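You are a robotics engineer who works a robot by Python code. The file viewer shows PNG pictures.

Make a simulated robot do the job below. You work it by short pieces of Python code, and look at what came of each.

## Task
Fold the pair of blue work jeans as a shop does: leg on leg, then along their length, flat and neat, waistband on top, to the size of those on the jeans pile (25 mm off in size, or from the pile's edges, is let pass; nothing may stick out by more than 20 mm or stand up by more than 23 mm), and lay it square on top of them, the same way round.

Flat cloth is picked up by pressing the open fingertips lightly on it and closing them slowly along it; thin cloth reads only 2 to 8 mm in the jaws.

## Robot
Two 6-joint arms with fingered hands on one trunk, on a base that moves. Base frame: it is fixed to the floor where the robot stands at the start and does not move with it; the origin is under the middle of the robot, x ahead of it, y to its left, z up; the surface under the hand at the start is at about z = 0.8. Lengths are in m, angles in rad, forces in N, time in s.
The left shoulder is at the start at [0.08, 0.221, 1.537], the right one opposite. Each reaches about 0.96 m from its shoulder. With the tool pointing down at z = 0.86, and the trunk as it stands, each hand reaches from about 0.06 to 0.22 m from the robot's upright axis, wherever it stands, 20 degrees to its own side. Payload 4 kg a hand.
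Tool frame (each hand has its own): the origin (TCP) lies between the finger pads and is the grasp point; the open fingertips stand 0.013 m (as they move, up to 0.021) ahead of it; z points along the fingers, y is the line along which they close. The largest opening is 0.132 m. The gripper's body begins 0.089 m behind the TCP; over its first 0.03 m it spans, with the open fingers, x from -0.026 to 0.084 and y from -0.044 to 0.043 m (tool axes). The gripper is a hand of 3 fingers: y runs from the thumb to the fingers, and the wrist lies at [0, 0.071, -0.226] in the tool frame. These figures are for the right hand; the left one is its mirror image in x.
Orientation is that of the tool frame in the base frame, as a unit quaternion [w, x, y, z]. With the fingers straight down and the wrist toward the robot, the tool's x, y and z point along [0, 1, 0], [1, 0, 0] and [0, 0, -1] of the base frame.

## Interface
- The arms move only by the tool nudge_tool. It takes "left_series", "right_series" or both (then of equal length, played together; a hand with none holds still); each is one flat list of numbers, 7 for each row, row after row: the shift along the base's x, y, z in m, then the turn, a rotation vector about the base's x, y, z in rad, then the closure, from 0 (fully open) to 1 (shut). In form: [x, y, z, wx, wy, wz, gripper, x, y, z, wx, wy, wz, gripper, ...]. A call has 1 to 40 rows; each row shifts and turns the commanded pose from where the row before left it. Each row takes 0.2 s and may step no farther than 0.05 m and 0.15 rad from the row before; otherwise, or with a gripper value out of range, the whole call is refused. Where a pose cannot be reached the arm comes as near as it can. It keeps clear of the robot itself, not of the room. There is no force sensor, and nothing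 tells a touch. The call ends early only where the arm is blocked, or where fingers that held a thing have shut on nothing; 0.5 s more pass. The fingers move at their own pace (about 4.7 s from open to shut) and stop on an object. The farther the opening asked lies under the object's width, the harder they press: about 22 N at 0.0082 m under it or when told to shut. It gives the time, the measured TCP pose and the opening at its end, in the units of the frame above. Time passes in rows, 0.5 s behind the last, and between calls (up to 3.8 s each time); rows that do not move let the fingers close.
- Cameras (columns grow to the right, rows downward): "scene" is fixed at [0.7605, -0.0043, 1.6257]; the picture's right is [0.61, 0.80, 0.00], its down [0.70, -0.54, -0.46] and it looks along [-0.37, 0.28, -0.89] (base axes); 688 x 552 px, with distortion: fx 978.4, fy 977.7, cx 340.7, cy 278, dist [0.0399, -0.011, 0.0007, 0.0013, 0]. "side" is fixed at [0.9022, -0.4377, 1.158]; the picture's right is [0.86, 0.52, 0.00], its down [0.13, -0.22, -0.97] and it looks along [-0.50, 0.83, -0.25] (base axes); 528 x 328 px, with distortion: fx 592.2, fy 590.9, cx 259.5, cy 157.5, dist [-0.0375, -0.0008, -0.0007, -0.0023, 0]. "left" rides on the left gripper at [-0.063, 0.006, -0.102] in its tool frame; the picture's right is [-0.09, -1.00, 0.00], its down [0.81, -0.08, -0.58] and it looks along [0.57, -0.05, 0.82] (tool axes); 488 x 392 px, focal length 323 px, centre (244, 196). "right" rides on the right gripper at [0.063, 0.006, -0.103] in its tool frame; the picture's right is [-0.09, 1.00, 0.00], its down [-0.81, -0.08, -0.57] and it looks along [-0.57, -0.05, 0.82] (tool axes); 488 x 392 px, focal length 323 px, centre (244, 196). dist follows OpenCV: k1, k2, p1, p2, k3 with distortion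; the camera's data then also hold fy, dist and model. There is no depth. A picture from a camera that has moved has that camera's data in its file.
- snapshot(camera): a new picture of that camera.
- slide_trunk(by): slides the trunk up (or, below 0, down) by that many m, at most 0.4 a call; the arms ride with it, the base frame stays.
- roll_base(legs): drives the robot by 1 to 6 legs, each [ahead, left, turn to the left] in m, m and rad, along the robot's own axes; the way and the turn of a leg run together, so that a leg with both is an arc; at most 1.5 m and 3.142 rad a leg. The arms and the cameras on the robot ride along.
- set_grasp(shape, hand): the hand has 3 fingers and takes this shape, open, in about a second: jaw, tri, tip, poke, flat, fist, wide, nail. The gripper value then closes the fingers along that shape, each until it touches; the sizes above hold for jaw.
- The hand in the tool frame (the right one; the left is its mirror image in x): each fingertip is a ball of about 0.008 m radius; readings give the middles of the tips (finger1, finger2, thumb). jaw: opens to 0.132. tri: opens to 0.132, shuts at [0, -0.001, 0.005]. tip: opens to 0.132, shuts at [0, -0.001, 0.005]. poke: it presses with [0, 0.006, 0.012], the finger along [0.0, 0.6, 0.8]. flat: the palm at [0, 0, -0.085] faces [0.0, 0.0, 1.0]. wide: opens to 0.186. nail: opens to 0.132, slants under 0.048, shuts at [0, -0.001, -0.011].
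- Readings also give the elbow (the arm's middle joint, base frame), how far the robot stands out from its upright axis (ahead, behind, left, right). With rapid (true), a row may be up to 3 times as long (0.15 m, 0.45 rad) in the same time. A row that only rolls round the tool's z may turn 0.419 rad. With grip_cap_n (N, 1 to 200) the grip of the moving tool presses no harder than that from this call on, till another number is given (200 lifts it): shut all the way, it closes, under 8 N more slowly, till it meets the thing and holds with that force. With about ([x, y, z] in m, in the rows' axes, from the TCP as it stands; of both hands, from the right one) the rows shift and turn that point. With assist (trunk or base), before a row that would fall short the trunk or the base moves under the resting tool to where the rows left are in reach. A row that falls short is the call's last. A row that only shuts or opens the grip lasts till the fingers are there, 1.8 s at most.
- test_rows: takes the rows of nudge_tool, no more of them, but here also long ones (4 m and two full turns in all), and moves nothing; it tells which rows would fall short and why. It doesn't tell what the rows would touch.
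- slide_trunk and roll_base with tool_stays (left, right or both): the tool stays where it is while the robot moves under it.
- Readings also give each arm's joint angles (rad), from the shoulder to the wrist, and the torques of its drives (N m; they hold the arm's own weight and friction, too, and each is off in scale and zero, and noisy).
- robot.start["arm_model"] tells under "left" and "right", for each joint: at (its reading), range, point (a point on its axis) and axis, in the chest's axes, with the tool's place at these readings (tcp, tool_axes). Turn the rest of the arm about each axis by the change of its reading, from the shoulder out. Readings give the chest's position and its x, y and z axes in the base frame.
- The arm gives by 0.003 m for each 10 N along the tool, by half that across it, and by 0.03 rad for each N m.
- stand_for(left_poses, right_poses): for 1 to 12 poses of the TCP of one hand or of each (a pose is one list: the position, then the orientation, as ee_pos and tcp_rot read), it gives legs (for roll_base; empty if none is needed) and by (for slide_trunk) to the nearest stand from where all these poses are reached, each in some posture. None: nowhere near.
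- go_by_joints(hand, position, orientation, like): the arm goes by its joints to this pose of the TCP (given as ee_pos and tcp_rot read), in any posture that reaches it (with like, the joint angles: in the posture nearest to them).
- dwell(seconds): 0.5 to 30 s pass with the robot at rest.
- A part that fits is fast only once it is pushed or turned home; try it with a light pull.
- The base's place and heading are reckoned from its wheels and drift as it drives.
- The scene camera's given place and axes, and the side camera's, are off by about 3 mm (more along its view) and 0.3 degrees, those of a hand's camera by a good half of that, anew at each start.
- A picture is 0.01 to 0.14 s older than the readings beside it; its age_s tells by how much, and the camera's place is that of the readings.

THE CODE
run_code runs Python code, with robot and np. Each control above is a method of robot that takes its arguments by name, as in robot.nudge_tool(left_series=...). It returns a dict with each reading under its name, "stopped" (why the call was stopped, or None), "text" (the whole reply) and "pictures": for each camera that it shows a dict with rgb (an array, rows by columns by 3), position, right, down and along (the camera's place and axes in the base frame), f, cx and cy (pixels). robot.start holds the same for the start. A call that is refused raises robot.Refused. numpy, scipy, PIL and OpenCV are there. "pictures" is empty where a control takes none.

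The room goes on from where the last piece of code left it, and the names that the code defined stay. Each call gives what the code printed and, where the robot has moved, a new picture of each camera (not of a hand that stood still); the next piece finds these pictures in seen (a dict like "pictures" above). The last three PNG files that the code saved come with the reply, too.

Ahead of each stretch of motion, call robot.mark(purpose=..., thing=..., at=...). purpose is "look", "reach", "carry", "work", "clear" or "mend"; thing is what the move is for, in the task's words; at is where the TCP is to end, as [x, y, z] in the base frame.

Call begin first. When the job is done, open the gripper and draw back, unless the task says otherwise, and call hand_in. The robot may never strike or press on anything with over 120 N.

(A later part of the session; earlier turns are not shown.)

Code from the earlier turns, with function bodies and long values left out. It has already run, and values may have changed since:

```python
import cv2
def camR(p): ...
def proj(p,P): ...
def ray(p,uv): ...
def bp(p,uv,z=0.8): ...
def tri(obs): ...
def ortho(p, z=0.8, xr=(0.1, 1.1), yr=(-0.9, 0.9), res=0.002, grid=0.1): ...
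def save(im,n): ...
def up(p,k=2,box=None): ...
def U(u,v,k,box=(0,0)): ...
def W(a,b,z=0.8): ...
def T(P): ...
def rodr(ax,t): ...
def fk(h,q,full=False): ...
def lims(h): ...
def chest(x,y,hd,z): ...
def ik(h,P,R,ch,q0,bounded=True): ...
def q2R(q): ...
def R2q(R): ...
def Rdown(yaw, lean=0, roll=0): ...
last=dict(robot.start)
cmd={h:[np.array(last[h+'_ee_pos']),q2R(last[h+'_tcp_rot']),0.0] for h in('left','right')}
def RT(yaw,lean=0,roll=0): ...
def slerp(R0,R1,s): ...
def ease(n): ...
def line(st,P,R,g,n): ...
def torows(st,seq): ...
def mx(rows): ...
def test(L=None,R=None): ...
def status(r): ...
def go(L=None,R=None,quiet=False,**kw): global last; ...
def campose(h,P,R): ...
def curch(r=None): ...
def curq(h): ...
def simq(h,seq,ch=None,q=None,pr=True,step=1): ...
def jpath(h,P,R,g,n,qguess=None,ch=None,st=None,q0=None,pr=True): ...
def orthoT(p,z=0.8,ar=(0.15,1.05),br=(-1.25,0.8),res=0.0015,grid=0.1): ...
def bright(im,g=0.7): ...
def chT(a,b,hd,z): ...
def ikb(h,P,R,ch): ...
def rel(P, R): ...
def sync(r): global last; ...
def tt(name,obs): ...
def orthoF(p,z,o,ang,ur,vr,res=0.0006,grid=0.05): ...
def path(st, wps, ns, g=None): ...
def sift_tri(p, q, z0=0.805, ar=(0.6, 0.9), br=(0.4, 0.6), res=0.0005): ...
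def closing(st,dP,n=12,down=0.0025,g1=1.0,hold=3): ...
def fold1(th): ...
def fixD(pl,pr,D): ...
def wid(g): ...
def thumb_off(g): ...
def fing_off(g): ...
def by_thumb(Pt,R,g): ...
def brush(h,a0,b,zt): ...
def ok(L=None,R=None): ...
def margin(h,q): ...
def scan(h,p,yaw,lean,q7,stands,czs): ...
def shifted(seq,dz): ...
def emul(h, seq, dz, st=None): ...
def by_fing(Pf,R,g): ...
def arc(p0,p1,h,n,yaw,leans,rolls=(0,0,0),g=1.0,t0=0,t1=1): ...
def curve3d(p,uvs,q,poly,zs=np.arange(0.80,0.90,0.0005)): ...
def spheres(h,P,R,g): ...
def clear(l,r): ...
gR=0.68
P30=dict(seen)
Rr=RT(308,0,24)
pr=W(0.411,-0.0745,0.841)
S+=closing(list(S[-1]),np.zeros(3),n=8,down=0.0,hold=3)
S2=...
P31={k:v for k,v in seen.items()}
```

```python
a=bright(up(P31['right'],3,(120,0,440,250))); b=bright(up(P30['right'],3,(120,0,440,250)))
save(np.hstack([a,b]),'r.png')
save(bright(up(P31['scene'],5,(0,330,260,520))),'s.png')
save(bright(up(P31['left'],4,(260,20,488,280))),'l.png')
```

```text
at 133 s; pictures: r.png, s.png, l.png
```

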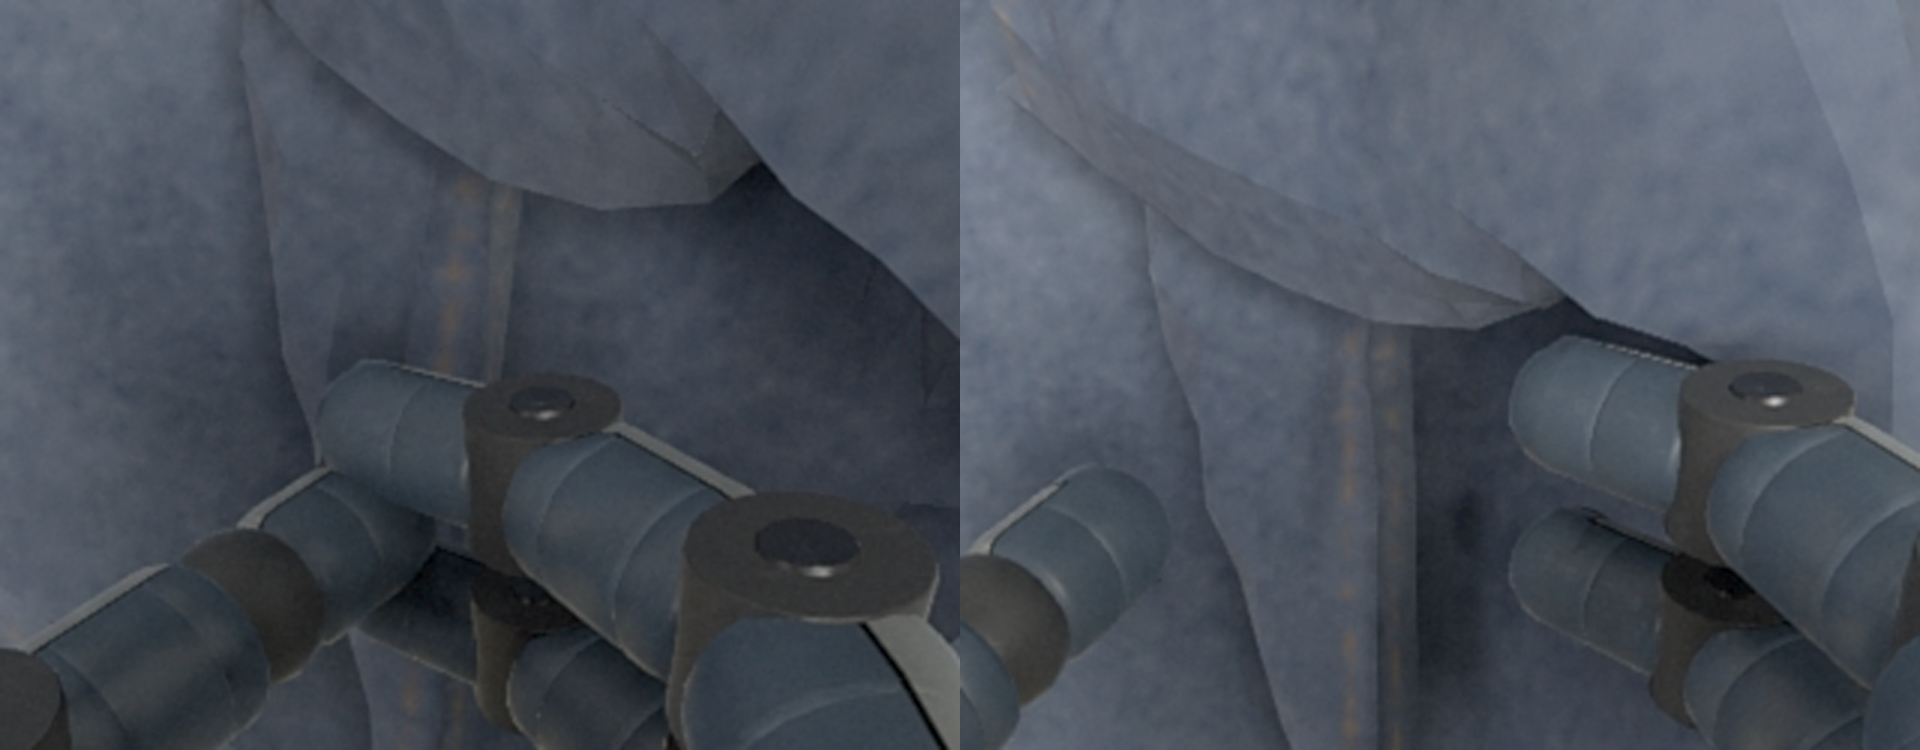

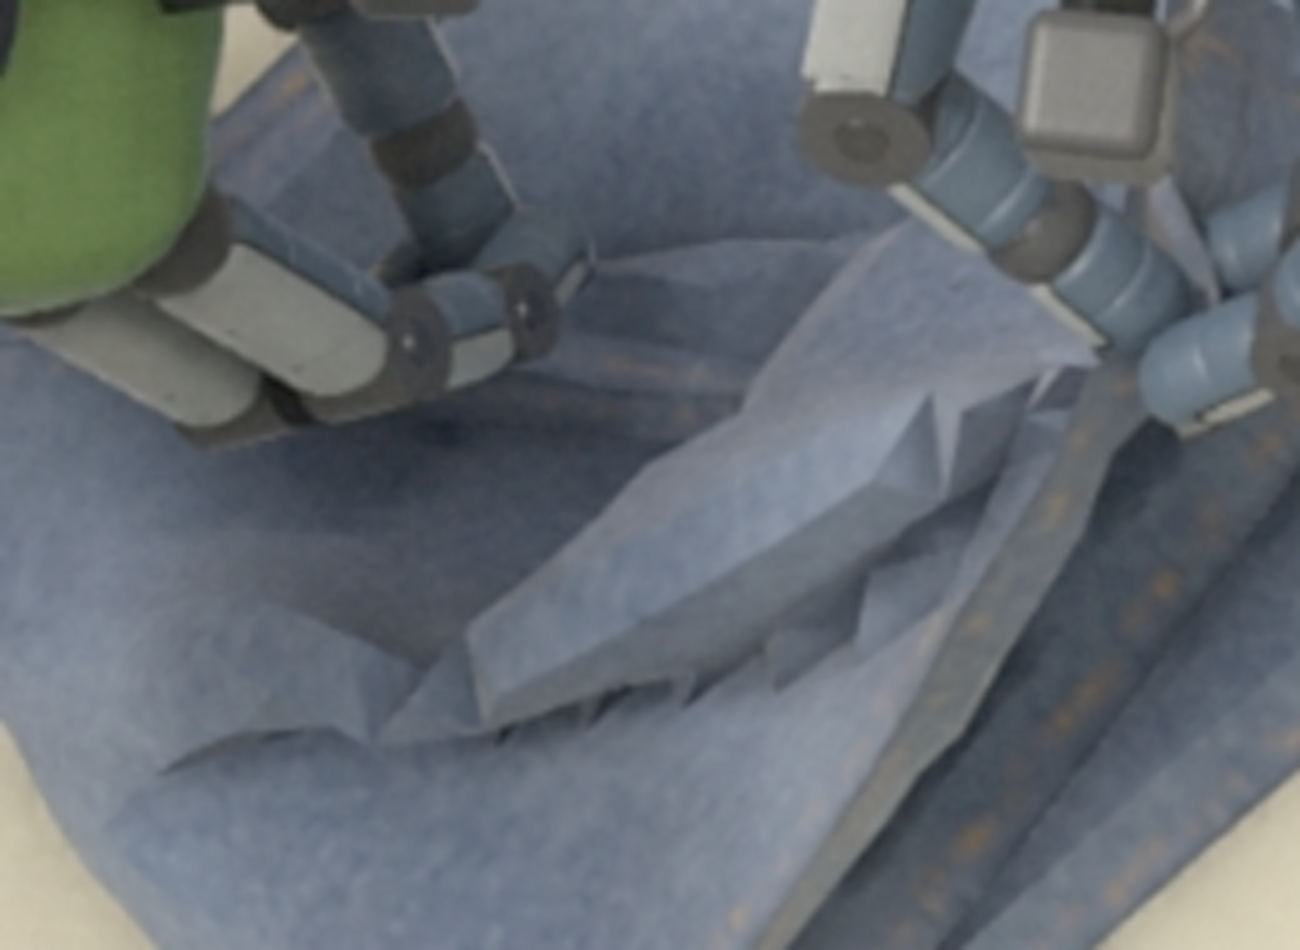

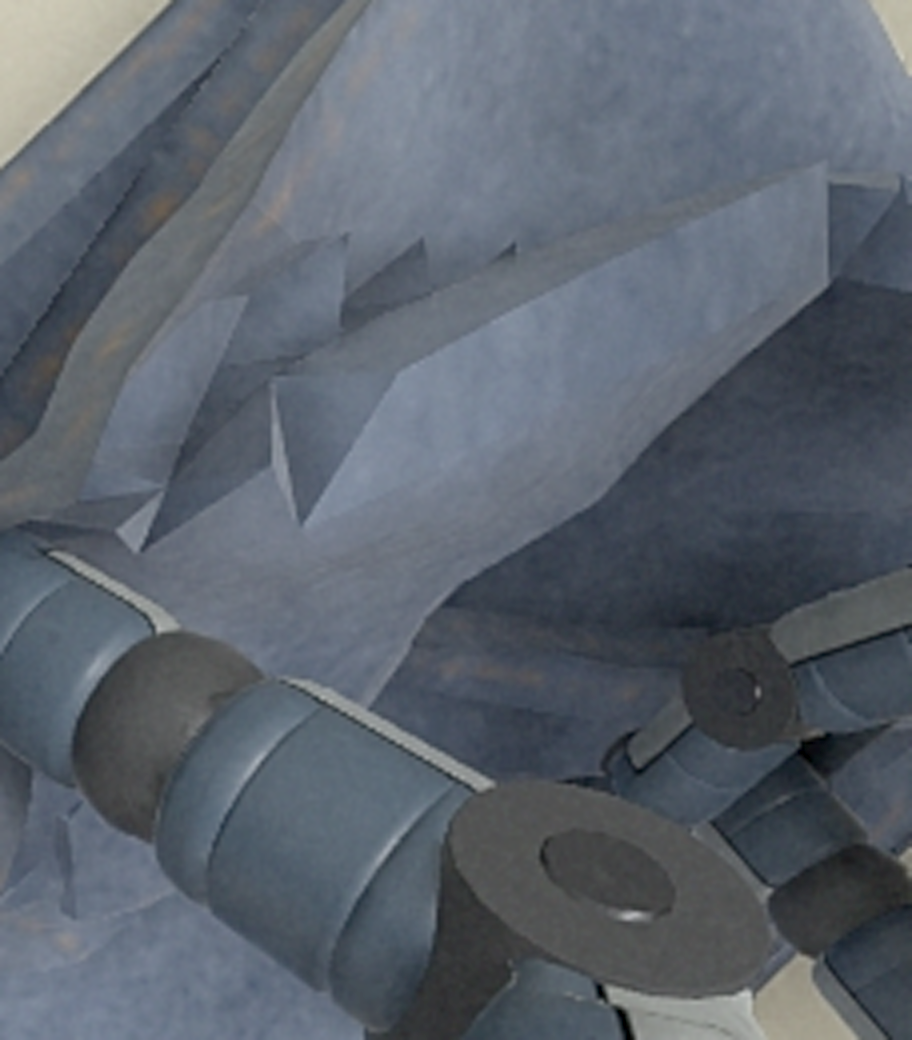

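```python
np.set_printoptions(precision=4,suppress=True,linewidth=160)
r=P31['right']; s=P31['scene']; l=P31['left']
ru=[U(u,v,3,(120,0)) for u,v in [(465,185),(457,270),(450,350)]]
print('stitch1 R-scene');print(curve3d(r,ru,s,[U(u,v,5,(0,330)) for u,v in [(540,360),(600,368),(710,377),(760,380)]]))
print('stitch1 R-left');print(curve3d(r,ru,l,[U(u,v,4,(260,20)) for u,v in [(380,655),(440,665),(520,675),(640,695),(700,705)]]))
ru=[U(u,v,3,(120,0)) for u,v in [(505,200),(500,280),(495,360)]]
print('stitch2 R-scene');print(curve3d(r,ru,s,[U(u,v,5,(0,330)) for u,v in [(480,390),(520,395),(700,418),(740,422)]]))
ru=[U(u,v,3,(120,0)) for u,v in [(245,60),(268,210),(283,350)]]
print('near edge R-scene');print(curve3d(r,ru,s,[U(u,v,5,(0,330)) for u,v in [(560,270),(600,262),(720,240),(850,240),(900,230)]]))
print('near edge R31-R30');print(curve3d(r,ru,P30['right'],[U(u,v,3,(120,0)) for u,v in [(185,200),(190,260),(238,430),(246,510),(280,570),(330,750)]]))
for p in (P30['right'],P31['right'],l): print(T(np.array(p['position'])))
print(last['text'])
```

```text
stitch1 R-scene
[[ 0.4288 -0.0554  0.8475  0.1008  0.005 ]
 [ 0.4202 -0.0616  0.848   0.1433  0.005 ]
 [ 0.4118 -0.0676  0.8485  0.047   0.005 ]]
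stitch1 R-left
[[ 0.4311 -0.0544  0.833   0.3312  0.006 ]
 [ 0.4212 -0.0614  0.837   0.1259  0.008 ]
 [ 0.4122 -0.0678  0.84    0.0074  0.0085]]
stitch2 R-scene
[[ 0.4315 -0.0605  0.843   0.0212  0.0045]
 [ 0.4232 -0.0668  0.8455  0.1128  0.005 ]
 [ 0.4148 -0.0731  0.8475  0.1994  0.005 ]]
near edge R-scene
[[ 0.4236 -0.0199  0.8335  0.1039  0.0065]
 [ 0.41   -0.0368  0.8435  0.0789  0.0065]
 [ 0.3965 -0.0492  0.8365  0.1025  0.0065]]
near edge R31-R30
[[ 0.4266 -0.012   0.807   0.3642  0.022 ]
 [ 0.411  -0.0281  0.8     0.5145  0.0155]
 [ 0.395  -0.047   0.8155  0.0184  0.023 ]]
[ 0.4075 -0.0796  1.0013]
[ 0.4069 -0.0646  0.9823]
[ 0.5204 -0.0313  1.0442]
t: 133.2
left_ee_pos: [0.497, 0.0884, 0.9258]
left_tcp_rot: [0.179, 0.348, 0.917, -0.07]
left_grip_width: 0.0054
left_shape: jaw
left_fingertips: [[-0.0119, 0.0054, 0.0035], [0.012, 0.0069, 0.0039], [0.0, -0.0051, 0.0006]]
left_joint angles: [-0.262, 0.309, 0.0, 1.319, 0.777, -1.791, 0.864]
left_joint torques: [-0.47, 14.13, -0.12, 6.49, 0.49, -0.11, -0.21]
left_elbow: [0.135, 0.215, 1.154]
right_ee_pos: [0.396, 0.0103, 0.8648]
right_tcp_rot: [-0.092, 0.861, 0.471, 0.168]
right_grip_width: 0.0
right_shape: jaw
right_fingertips: [[0.0124, 0.0005, 0.005], [-0.012, 0.0009, 0.005], [-0.0001, -0.0012, 0.0031]]
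right_joint angles: [-0.108, -0.084, 0.0, 1.627, 0.759, -1.73, 0.801]
right_joint torques: [-1.15, 11.07, 0.14, 7.3, 0.38, -0.14, -0.12]
right_elbow: [0.084, -0.207, 1.123]
right joints allow a turn about the tool's z of: [1.92, -4.014]
trunk travel left (down, up): [-0.752, 0.088]
robot x, y, heading: [-0.0461, -0.0083, 0.214]
stands out: [0.62, 0.29, 0.31, 0.3]
chest position: [-0.0435, -0.0097, 1.4993]
chest axes: [[0.9775, 0.2109, -0.002], [-0.2109, 0.9775, 0.0002], [0.002, 0.0002, 1.0]]
stopped in row 21 (right hand): the held thing left the tool; the commanded pose is now the measured one
at 133 s; pictures: none, as the robot has not moved
```

```python
Rr=RT(306,0,22)
st=cmd['right']
R1=path(st,[(W(0.409,-0.0715,0.858),Rr,0.78),(W(0.411,-0.0715,0.8325),Rr,0.78)],[5,4])
R2=[(W(0.411,-0.0715,0.832),Rr,0.78+0.22*i/7) for i in range(1,8)]+[(W(0.411,-0.0715,0.832),Rr,1.0)]*3
print([round(clear(cmd['left'],x),3) for x in R1+R2][::2])
if ok(R=R1+R2):
    robot.mark(purpose='mend',thing='outer seam of the twisted jeans leg',at=list(R2[-1][0]))
    r=go(R=R1+R2)
```

```text
[np.float64(0.028), np.float64(0.019), np.float64(0.014), np.float64(0.009), np.float64(0.006), np.float64(0.006), np.float64(0.006), np.float64(0.006), np.float64(0.006), np.float64(0.006)]
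R 19 (np.float64(0.0084), np.float64(0.032))
every row is in reach
t 138.6 stopped None base [-0.0461, -0.0083, 0.214] chest [-0.0433, -0.0097, 1.4993]
left abz [ 0.5045 -0.0195  0.9258] err [-0.0005  0.0005  0.0008] rot [-0.005  0.     0.002] w 0.0054 q [-0.262, 0.309, 0.0, 1.319, 0.777, -1.791, 0.864] 
   tq [-0.59, 14.01, 0.06, 6.49, 0.55, -0.13, -0.2] tips [[-0.0119, 0.0054, 0.0035], [0.012, 0.0069, 0.0039], [0.0, -0.0051, 0.0006]]
right abz [ 0.4112 -0.0719  0.8319] err [ 0.0002 -0.0004 -0.0001] rot [-0.004  0.003  0.   ] w 0.004 q [-0.124, -0.051, 0.0, 1.496, 0.775, -1.543, 0.862] 
   tq [1.0, 11.91, 0.19, 6.61, 0.36, -0.11, -0.08] tips [[0.0126, 0.0037, 0.0014], [-0.0117, 0.004, 0.0022], [0.0009, -0.0009, -0.0013]]
at 139 s; pictures: scene, right, side
```

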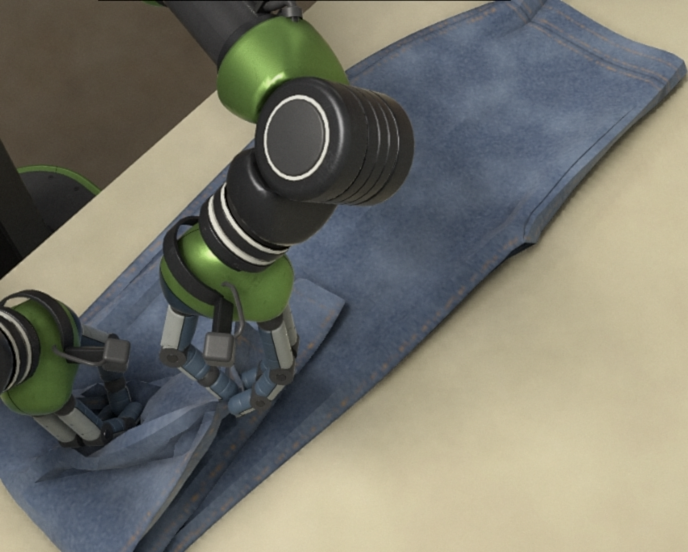

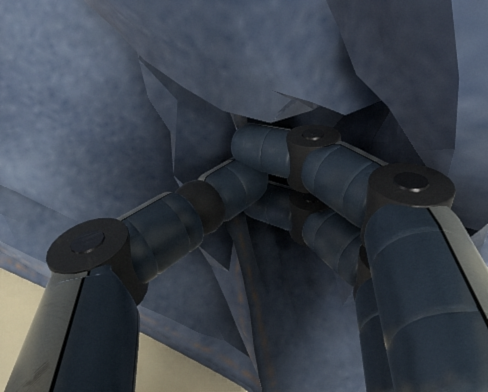

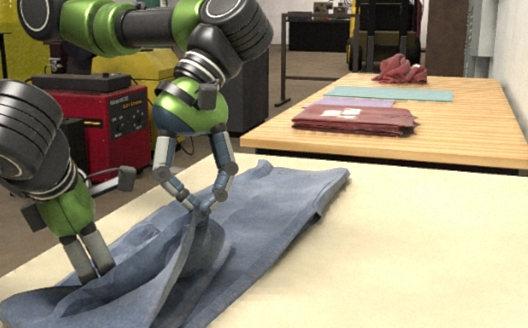

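```python
P32=dict(seen)
R1=path(cmd['right'],[(W(0.385,-0.064,0.85),RT(298,0,22),1.0),(W(0.32,-0.048,0.868),RT(280,0,20),1.0)],[5,8])
if ok(R=R1):
    robot.mark(purpose='mend',thing='outer seam of the twisted jeans leg',at=list(R1[-1][0]))
    r=go(R=R1)
    l=robot.snapshot(camera='left')['pictures']['left']; save(up(l,2),'l.png'); Lsnap=l
```

```text
R 13 (np.float64(0.0101), np.float64(0.04))
every row is in reach
t 141.8 stopped None base [-0.0461, -0.0083, 0.214] chest [-0.0442, -0.01, 1.4993]
left abz [ 0.5044 -0.0196  0.9259] err [-0.0006  0.0004  0.0009] rot [-0.005  0.     0.002] w 0.0054 q [-0.262, 0.311, 0.0, 1.316, 0.777, -1.791, 0.864] 
   tq [-0.34, 14.38, -0.09, 6.32, 0.46, -0.07, -0.23] tips [[-0.0119, 0.0054, 0.0035], [0.012, 0.0069, 0.0039], [0.0, -0.0051, 0.0006]]
right abz [ 0.3196 -0.0484  0.8687] err [-0.0004 -0.0004  0.0007] rot [-0.001 -0.002  0.001] w 0.0007 q [-0.387, -0.37, 0.0, 1.892, 0.686, -1.131, 1.475] 
   tq [1.12, 3.59, -0.1, 7.83, 0.27, 0.23, -0.21] tips [[0.0116, 0.0068, 0.0033], [-0.0119, 0.0058, 0.0045], [0.0002, -0.0036, 0.0021]]
at 142 s; pictures: scene, right, side, l.png
```

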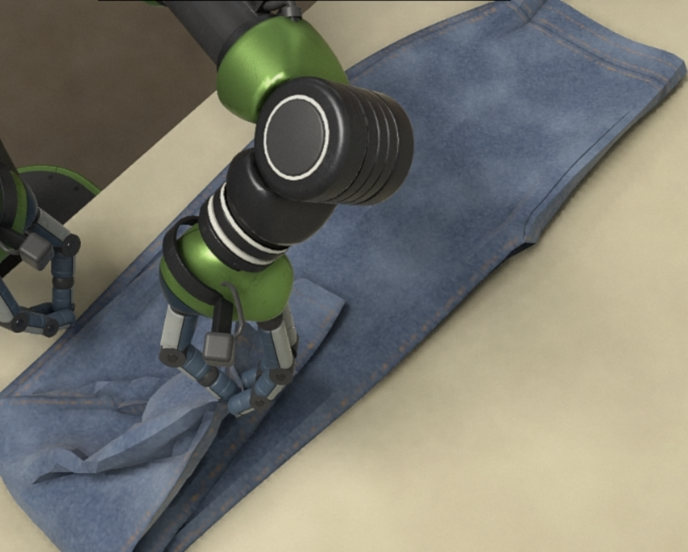

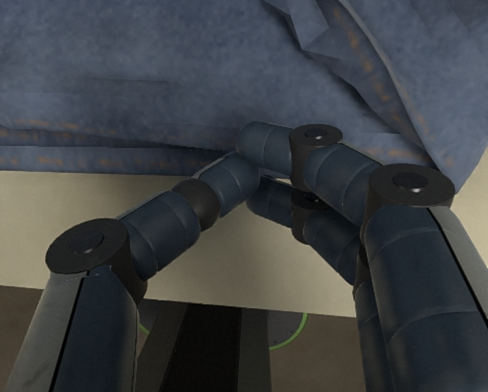

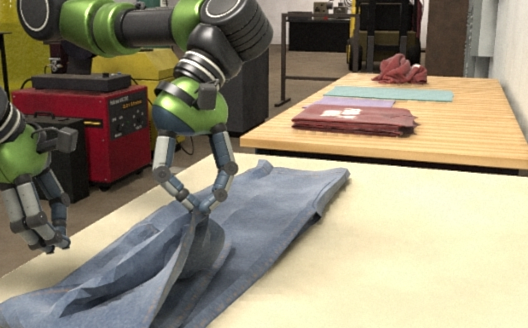

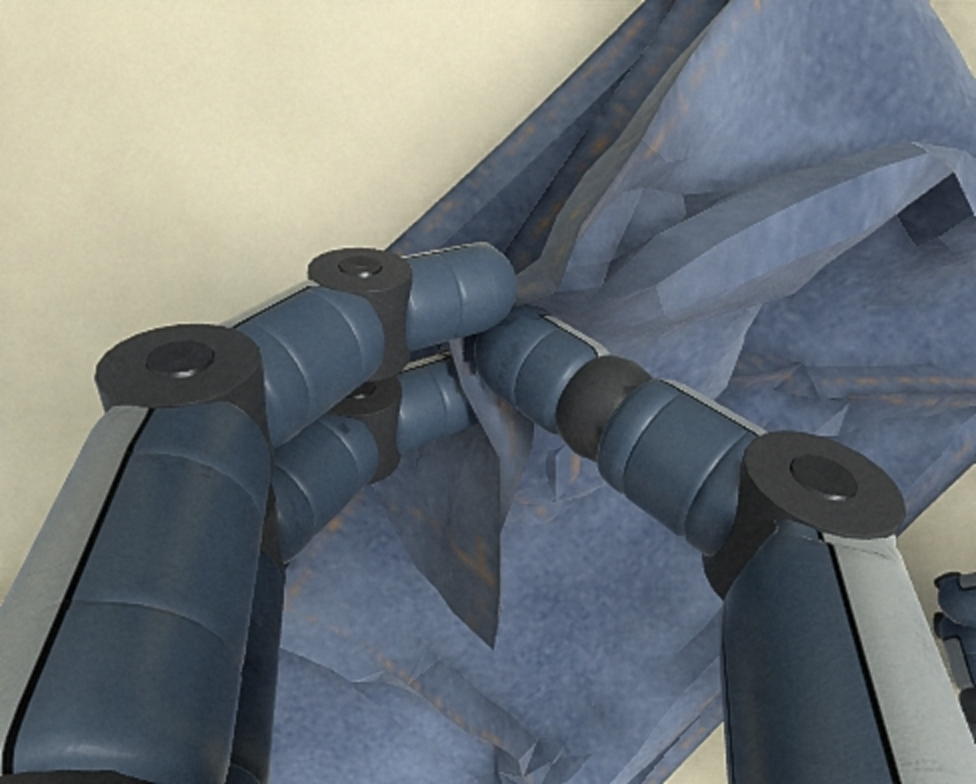

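```python
P33=dict(seen)
ap=np.array([0.49,-0.168,0.815])
def onarc(th,R,a): return W(a,ap[1]+R*np.cos(np.radians(th)),ap[2]+R*np.sin(np.radians(th)))
L1=path(cmd['left'],[(onarc(58,0.192,0.495),RT(30,0,-22),1.0),(onarc(85,0.198,0.48),RT(20,0,-22),1.0)],[7,8])
R1=path(cmd['right'],[(W(0.30,-0.16,0.93),RT(285,0,20),0.8),(W(0.33,-0.36,0.97),RT(320,0,15),0.5)],[6,9])
print([round(clear(x,y),3) for x,y in zip(L1,R1)])
if ok(L1,R1):
    robot.mark(purpose='mend',thing='twisted jeans leg',at=list(L1[-1][0]))
    r=go(L1,R1)
```

```text
[np.float64(0.09), np.float64(0.097), np.float64(0.104), np.float64(0.111), np.float64(0.119), np.float64(0.127), np.float64(0.132), np.float64(0.137), np.float64(0.142), np.float64(0.146), np.float64(0.15), np.float64(0.154), np.float64(0.158), np.float64(0.163), np.float64(0.168)]
L 15 (np.float64(0.0129), np.float64(0.022))
R 15 (np.float64(0.0252), np.float64(0.069))
right hand would fall short: row 9, 10, 11, 12, 13, 14, 15 (row 9: joint 5 at its end (1 is at the shoulder); short by 0.006 m and 0.017 rad; no clear posture reaches the last pose from here; it does with the base 0.318 m ahead and -0.318 to the left; it does with the tool turned by [-0.227, -0.454, -0.14] rad about the base axes; with assist the robot looks for a place from which the rows are in reach)
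right hand would fall short: row 9, 10, 11, 12, 13, 14, 15 (row 9: joint 5 at its end (1 is at the shoulder); short by 0.006 m and 0.017 rad; no clear posture reaches the last pose from here; it does with the base 0.318 m ahead and -0.318 to the left; it does with the tool turned by [-0.227, -0.454, -0.14] rad about the base axes; with assist the robot looks for a place from which the rows are in reach)
left fingertips at the last pose, as now bent (base frame): [[0.511, -0.053, 1.015], [0.501, -0.033, 1.005], [0.496, -0.048, 1.012]]
right fingertips at the last pose, as now bent (base frame): [[0.41, -0.273, 0.969], [0.4, -0.294, 0.963], [0.395, -0.279, 0.968]]
at 142 s; pictures: scene, side
```

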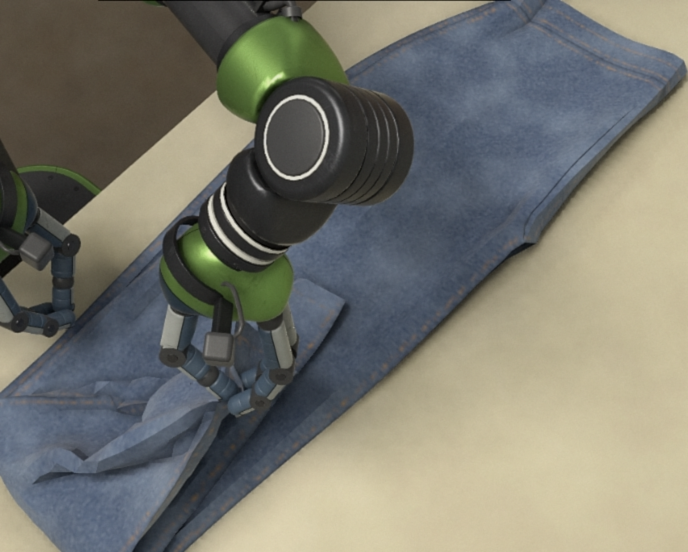

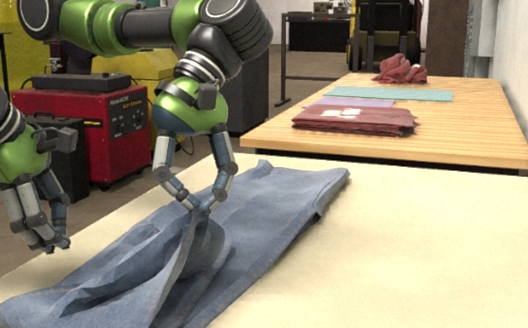

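```python
R1=path(cmd['right'],[(W(0.31,-0.15,0.905),RT(280,0,26),0.8),(W(0.33,-0.30,0.93),RT(290,-10,32),0.5)],[6,9])
print([round(clear(x,y),3) for x,y in zip(L1,R1)][::3])
if ok(L1,R1):
    robot.mark(purpose='mend',thing='twisted jeans leg',at=list(L1[-1][0]))
    r=go(L1,R1)
```

```text
[np.float64(0.091), np.float64(0.109), np.float64(0.126), np.float64(0.142), np.float64(0.155)]
L 15 (np.float64(0.0129), np.float64(0.022))
R 15 (np.float64(0.0189), np.float64(0.029))
right hand would fall short: row 8, 9, 10, 11, 12, 13, 14, 15 (row 8: the arm would meet the robot's body; short by 0.01 m and 0.017 rad; the last pose is in reach with the trunk moved by -0.6 m; with assist the robot looks for a place from which the rows are in reach)
right hand would fall short: row 8, 9, 10, 11, 12, 13, 14, 15 (row 8: the arm would meet the robot's body; short by 0.01 m and 0.017 rad; the last pose is in reach with the trunk moved by -0.6 m; with assist the robot looks for a place from which the rows are in reach)
left fingertips at the last pose, as now bent (base frame): [[0.511, -0.053, 1.015], [0.501, -0.033, 1.005], [0.496, -0.048, 1.012]]
right fingertips at the last pose, as now bent (base frame): [[0.4, -0.222, 0.932], [0.382, -0.231, 0.919], [0.384, -0.218, 0.929]]
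at 142 s; pictures: scene, side
```

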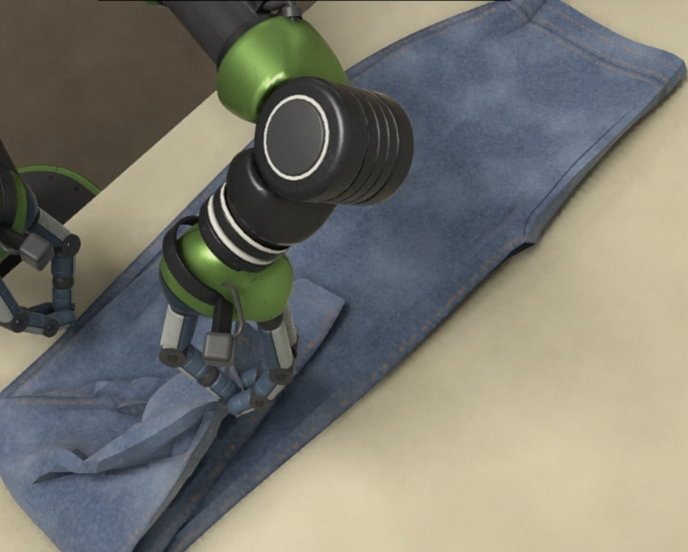

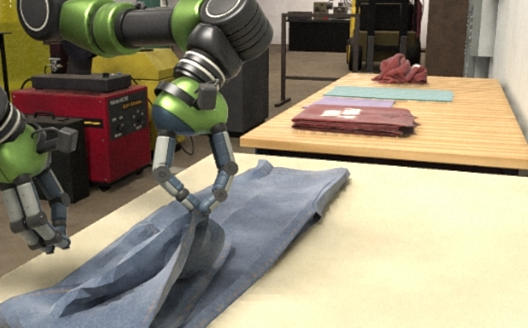

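```python
print([round(clear(x,cmd['right']),3) for x in L1][::3])
if ok(L1):
    robot.mark(purpose='mend',thing='twisted jeans leg',at=list(L1[-1][0]))
    r=go(L1)
    Rsnap=robot.snapshot(camera='right')['pictures']['right']; save(up(Rsnap,1),'r.png')
```

```text
[np.float64(0.082), np.float64(0.075), np.float64(0.075), np.float64(0.082), np.float64(0.098)]
L 15 (np.float64(0.0129), np.float64(0.022))
every row is in reach
t 145.4 stopped None base [-0.0461, -0.0083, 0.214] chest [-0.0437, -0.0105, 1.4993]
left abz [ 0.4792 -0.1505  1.0124] err [-0.0008  0.0002  0.0002] rot [-0.004  0.005  0.002] w 0.005 q [-0.501, 0.487, 0.0, 1.3, 0.81, -1.932, 0.956] 
   tq [-0.87, 17.0, -0.14, 6.56, 0.49, -0.11, -0.22] tips [[-0.0122, 0.004, 0.0021], [0.012, 0.0069, 0.0039], [0.0006, -0.0048, 0.0]]
right abz [ 0.32   -0.0488  0.8686] err [-0.     -0.0008  0.0006] rot [ 0.001 -0.001  0.001] w 0.0 q [-0.386, -0.37, 0.0, 1.892, 0.686, -1.131, 1.473] 
   tq [0.66, 2.84, -0.48, 7.31, 0.29, 0.41, -0.1] tips [[0.0125, 0.0039, 0.0038], [-0.0122, 0.0038, 0.0046], [-0.0002, -0.0014, 0.0007]]
at 146 s; pictures: scene, left, side, r.png
```

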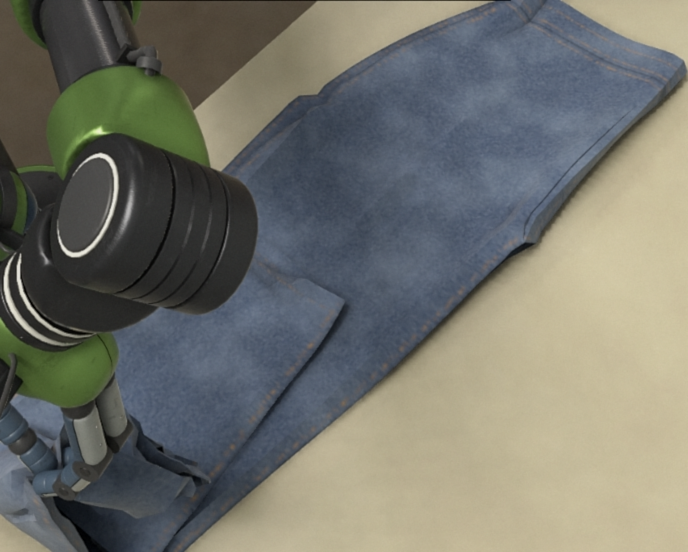

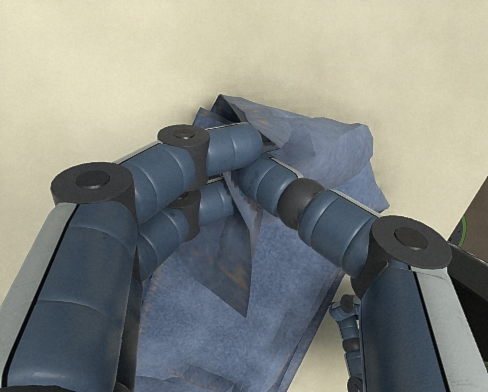

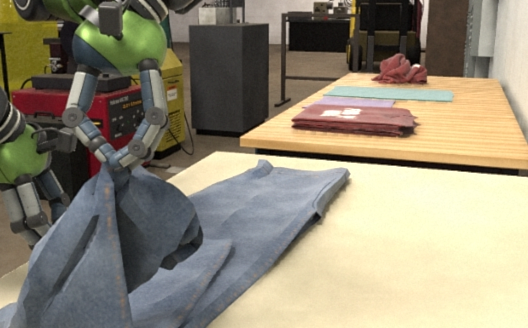

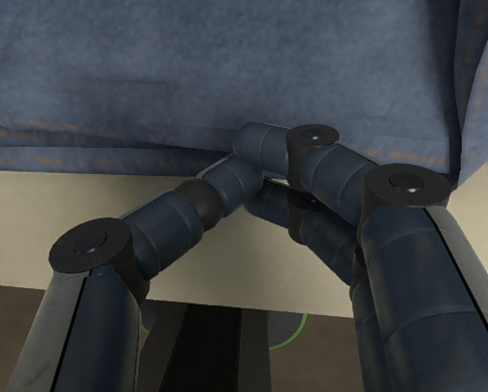

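```python
P34=dict(seen); P34['right']=Rsnap
save(bright(up(P34['side'],5,(0,130,260,328))),'d.png')
save(bright(up(P34['scene'],5,(0,370,260,552))),'s.png')
save(bright(up(P34['left'],3,(110,70,420,392))),'l.png')
```

```text
at 146 s; pictures: d.png, s.png, l.png
```

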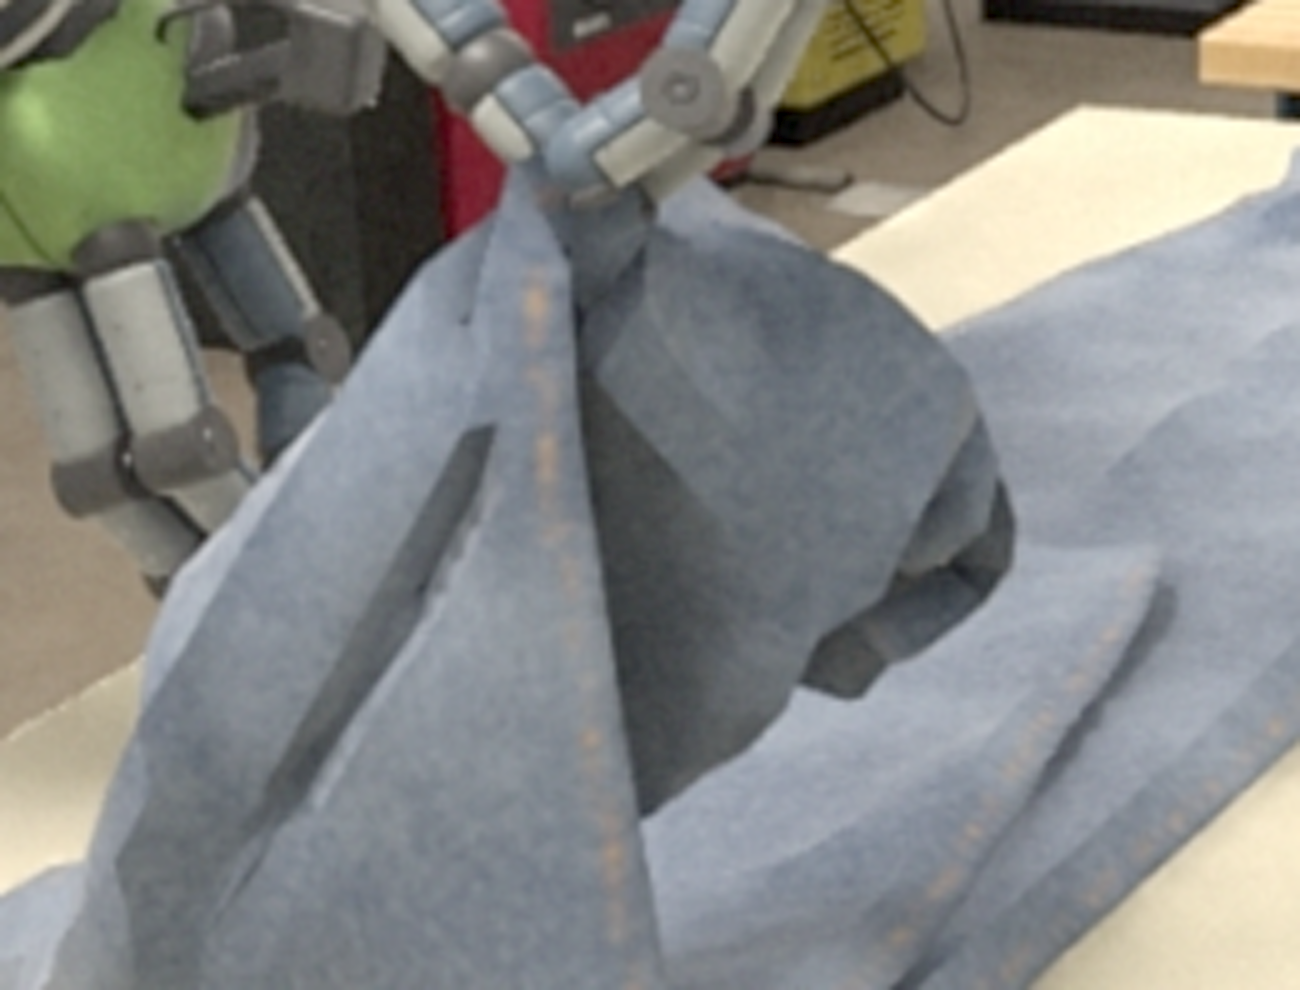

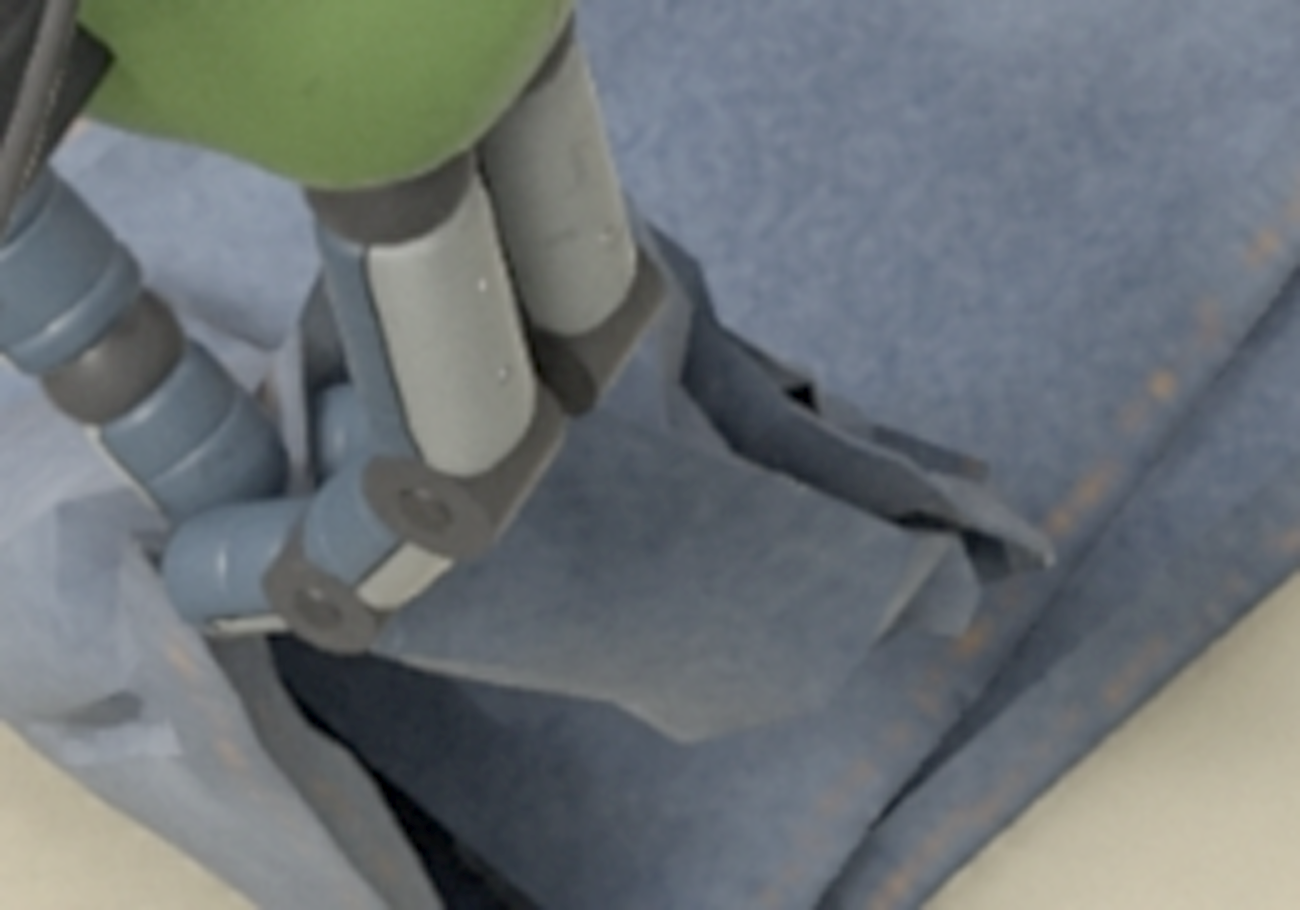

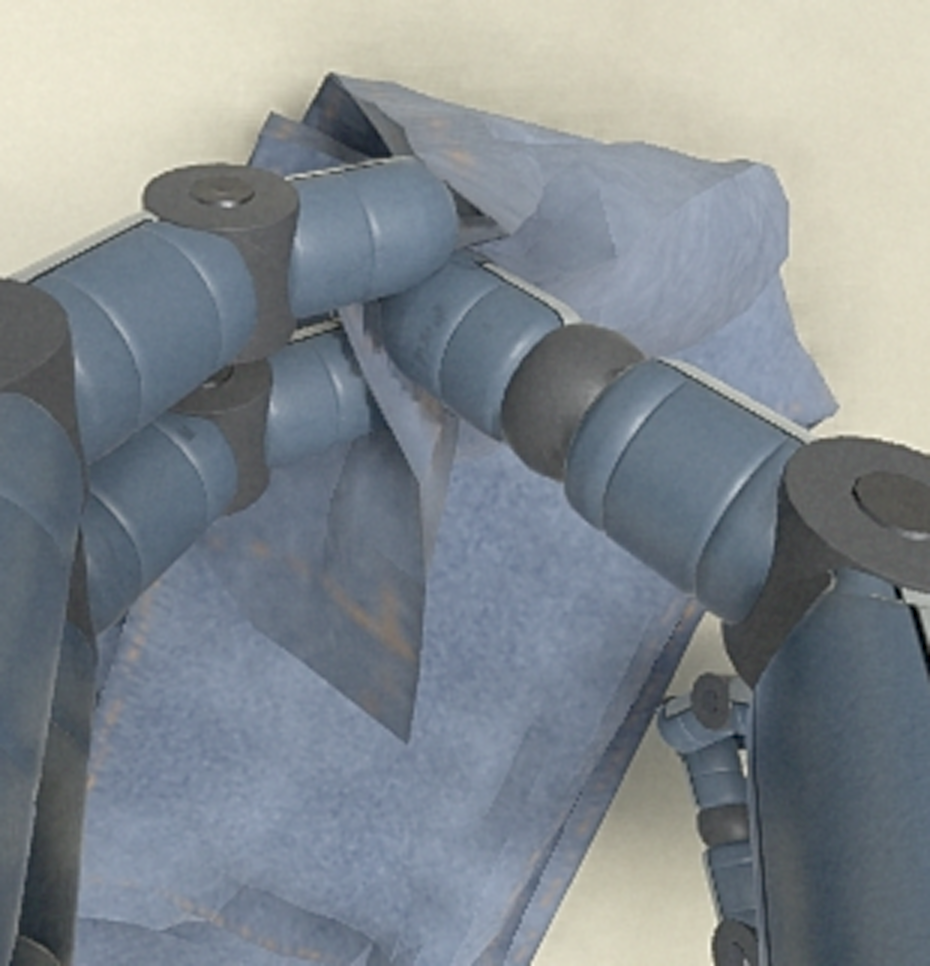

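```python
d,s,l=P34['side'],P34['scene'],P34['left']
D=lambda u,v:U(u,v,5,(0,130)); S=lambda u,v:U(u,v,5,(0,370)); Lf=lambda u,v:U(u,v,3,(110,70))
tt('flap tip',[(d,D(1003,478)),(s,S(1053,562))])
tt('flap tip2',[(d,D(975,400)),(s,S(950,538))])
tt('flap low',[(d,D(855,697)),(s,S(985,468))])
tt('flap belly',[(d,D(815,645)),(s,S(688,742))])
tt('inner corner',[(d,D(700,175)),(l,Lf(408,742))])
for yaw,lean,roll in [(70,0,-10),(90,0,0),(120,0,0),(120,-15,0),(120,-15,10),(140,0,0)]:
    seq=line(cmd['left'],W(0.46,-0.12,1.0),RT(yaw,lean,roll),1.0,8)
    q,e=simq('left',seq,pr=False); print(yaw,lean,roll,q[-1].round(2),round(e,4),round(clear(seq[-1],cmd['right']),3))
```

```text
flap tip [ 0.5388 -0.0767  0.9272] [[2.1, 0.4], [-2.9, -1.2]]
flap tip2 [ 0.534  -0.0855  0.9479] [[-0.4, -0.1], [0.6, 0.3]]
flap low [ 0.4987 -0.0657  0.8643] [[4.7, 1.0], [-6.3, -2.5]]
flap belly [ 0.5148 -0.1266  0.9071] [[-1.7, -0.4], [2.2, 0.9]]
inner corner [ 0.4537 -0.0759  0.9865] [[-9.8, 0.8], [-20.7, 2.8]]
70 0 -10 [-0.55  0.32  1.56  0.65 -1.55  1.81] 0.0 0.061
90 0 0 [-0.56  0.36  1.51  0.58 -1.47  2.19] 0.0 0.077
120 0 0 [-0.61  0.3   1.6   0.29 -1.26  2.71] 0.0 0.072
120 -15 0 [-0.56  0.15  1.73  0.47 -1.03  2.59] 0.0 0.06
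120 -15 10 [-0.48  0.2   1.65  0.66 -1.12  2.56] 0.0 0.064
140 0 0 [-0.63  0.28  1.63  0.11 -1.21  3.  ] 0.017 0.071
at 146 s; pictures: none, as the robot has not moved
```

```python
L1=line(cmd['left'],W(0.472,-0.142,1.008),RT(120,-5,0),1.0,18)
print([round(clear(x,cmd['right']),3) for x in L1][::3])
if ok(L1):
    robot.mark(purpose='mend',thing='twisted jeans leg',at=list(L1[-1][0]))
    r=go(L1)
    Rsnap=robot.snapshot(camera='right')['pictures']['right']
```

```text
[np.float64(0.098), np.float64(0.095), np.float64(0.085), np.float64(0.075), np.float64(0.078), np.float64(0.087)]
L 18 (np.float64(0.0009), np.float64(0.125))
every row is in reach
t 150.1 stopped None base [-0.0461, -0.0083, 0.214] chest [-0.0442, -0.0105, 1.4993]
left abz [ 0.4709 -0.1419  1.0092] err [-0.0011  0.0001  0.0012] rot [-0.001 -0.01   0.001] w 0.0043 q [-0.627, 0.297, 0.0, 1.609, 0.314, -1.171, 2.71] 
   tq [-0.27, 14.61, -0.04, 6.51, 0.17, 0.56, -0.18] tips [[-0.0123, 0.0022, 0.0024], [0.012, 0.0069, 0.0039], [0.0003, -0.0039, -0.0001]]
right abz [ 0.3199 -0.0488  0.8687] err [-0.0001 -0.0008  0.0007] rot [ 0.001 -0.001  0.001] w 0.0004 q [-0.386, -0.368, 0.0, 1.89, 0.686, -1.133, 1.473] 
   tq [0.22, 2.78, -0.29, 7.55, 0.25, 0.44, -0.07] tips [[0.0122, 0.0045, 0.003], [-0.0124, 0.004, 0.0031], [-0.0002, -0.0005, 0.0]]
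at 150 s; pictures: scene, left, side
```

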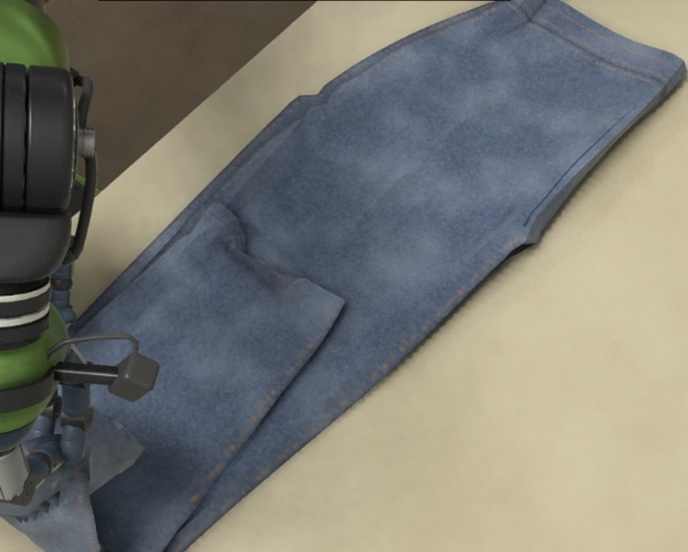

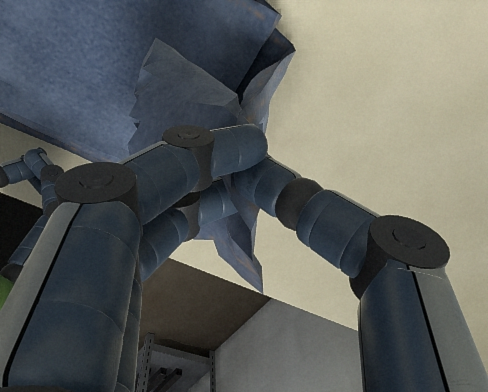

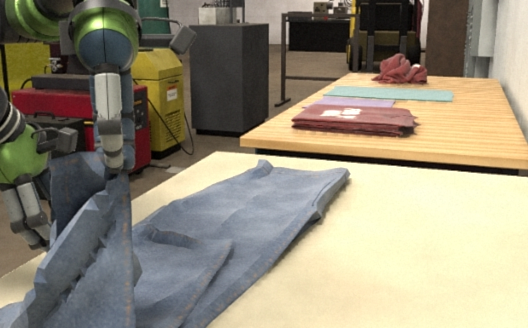

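```python
P35=dict(seen); P35['right']=Rsnap
save(bright(up(P35['side'],5,(0,130,260,328))),'d.png')
save(np.hstack([bright(up(P35['scene'],5,(0,370,200,552))),bright(cv2.resize(Rsnap['rgb'],None,fx=910/392,fy=910/392))]),'s.png')
save(bright(up(P35['left'],3,(0,0,340,310))),'l.png')
```

```text
at 150 s; pictures: d.png, l.png
```

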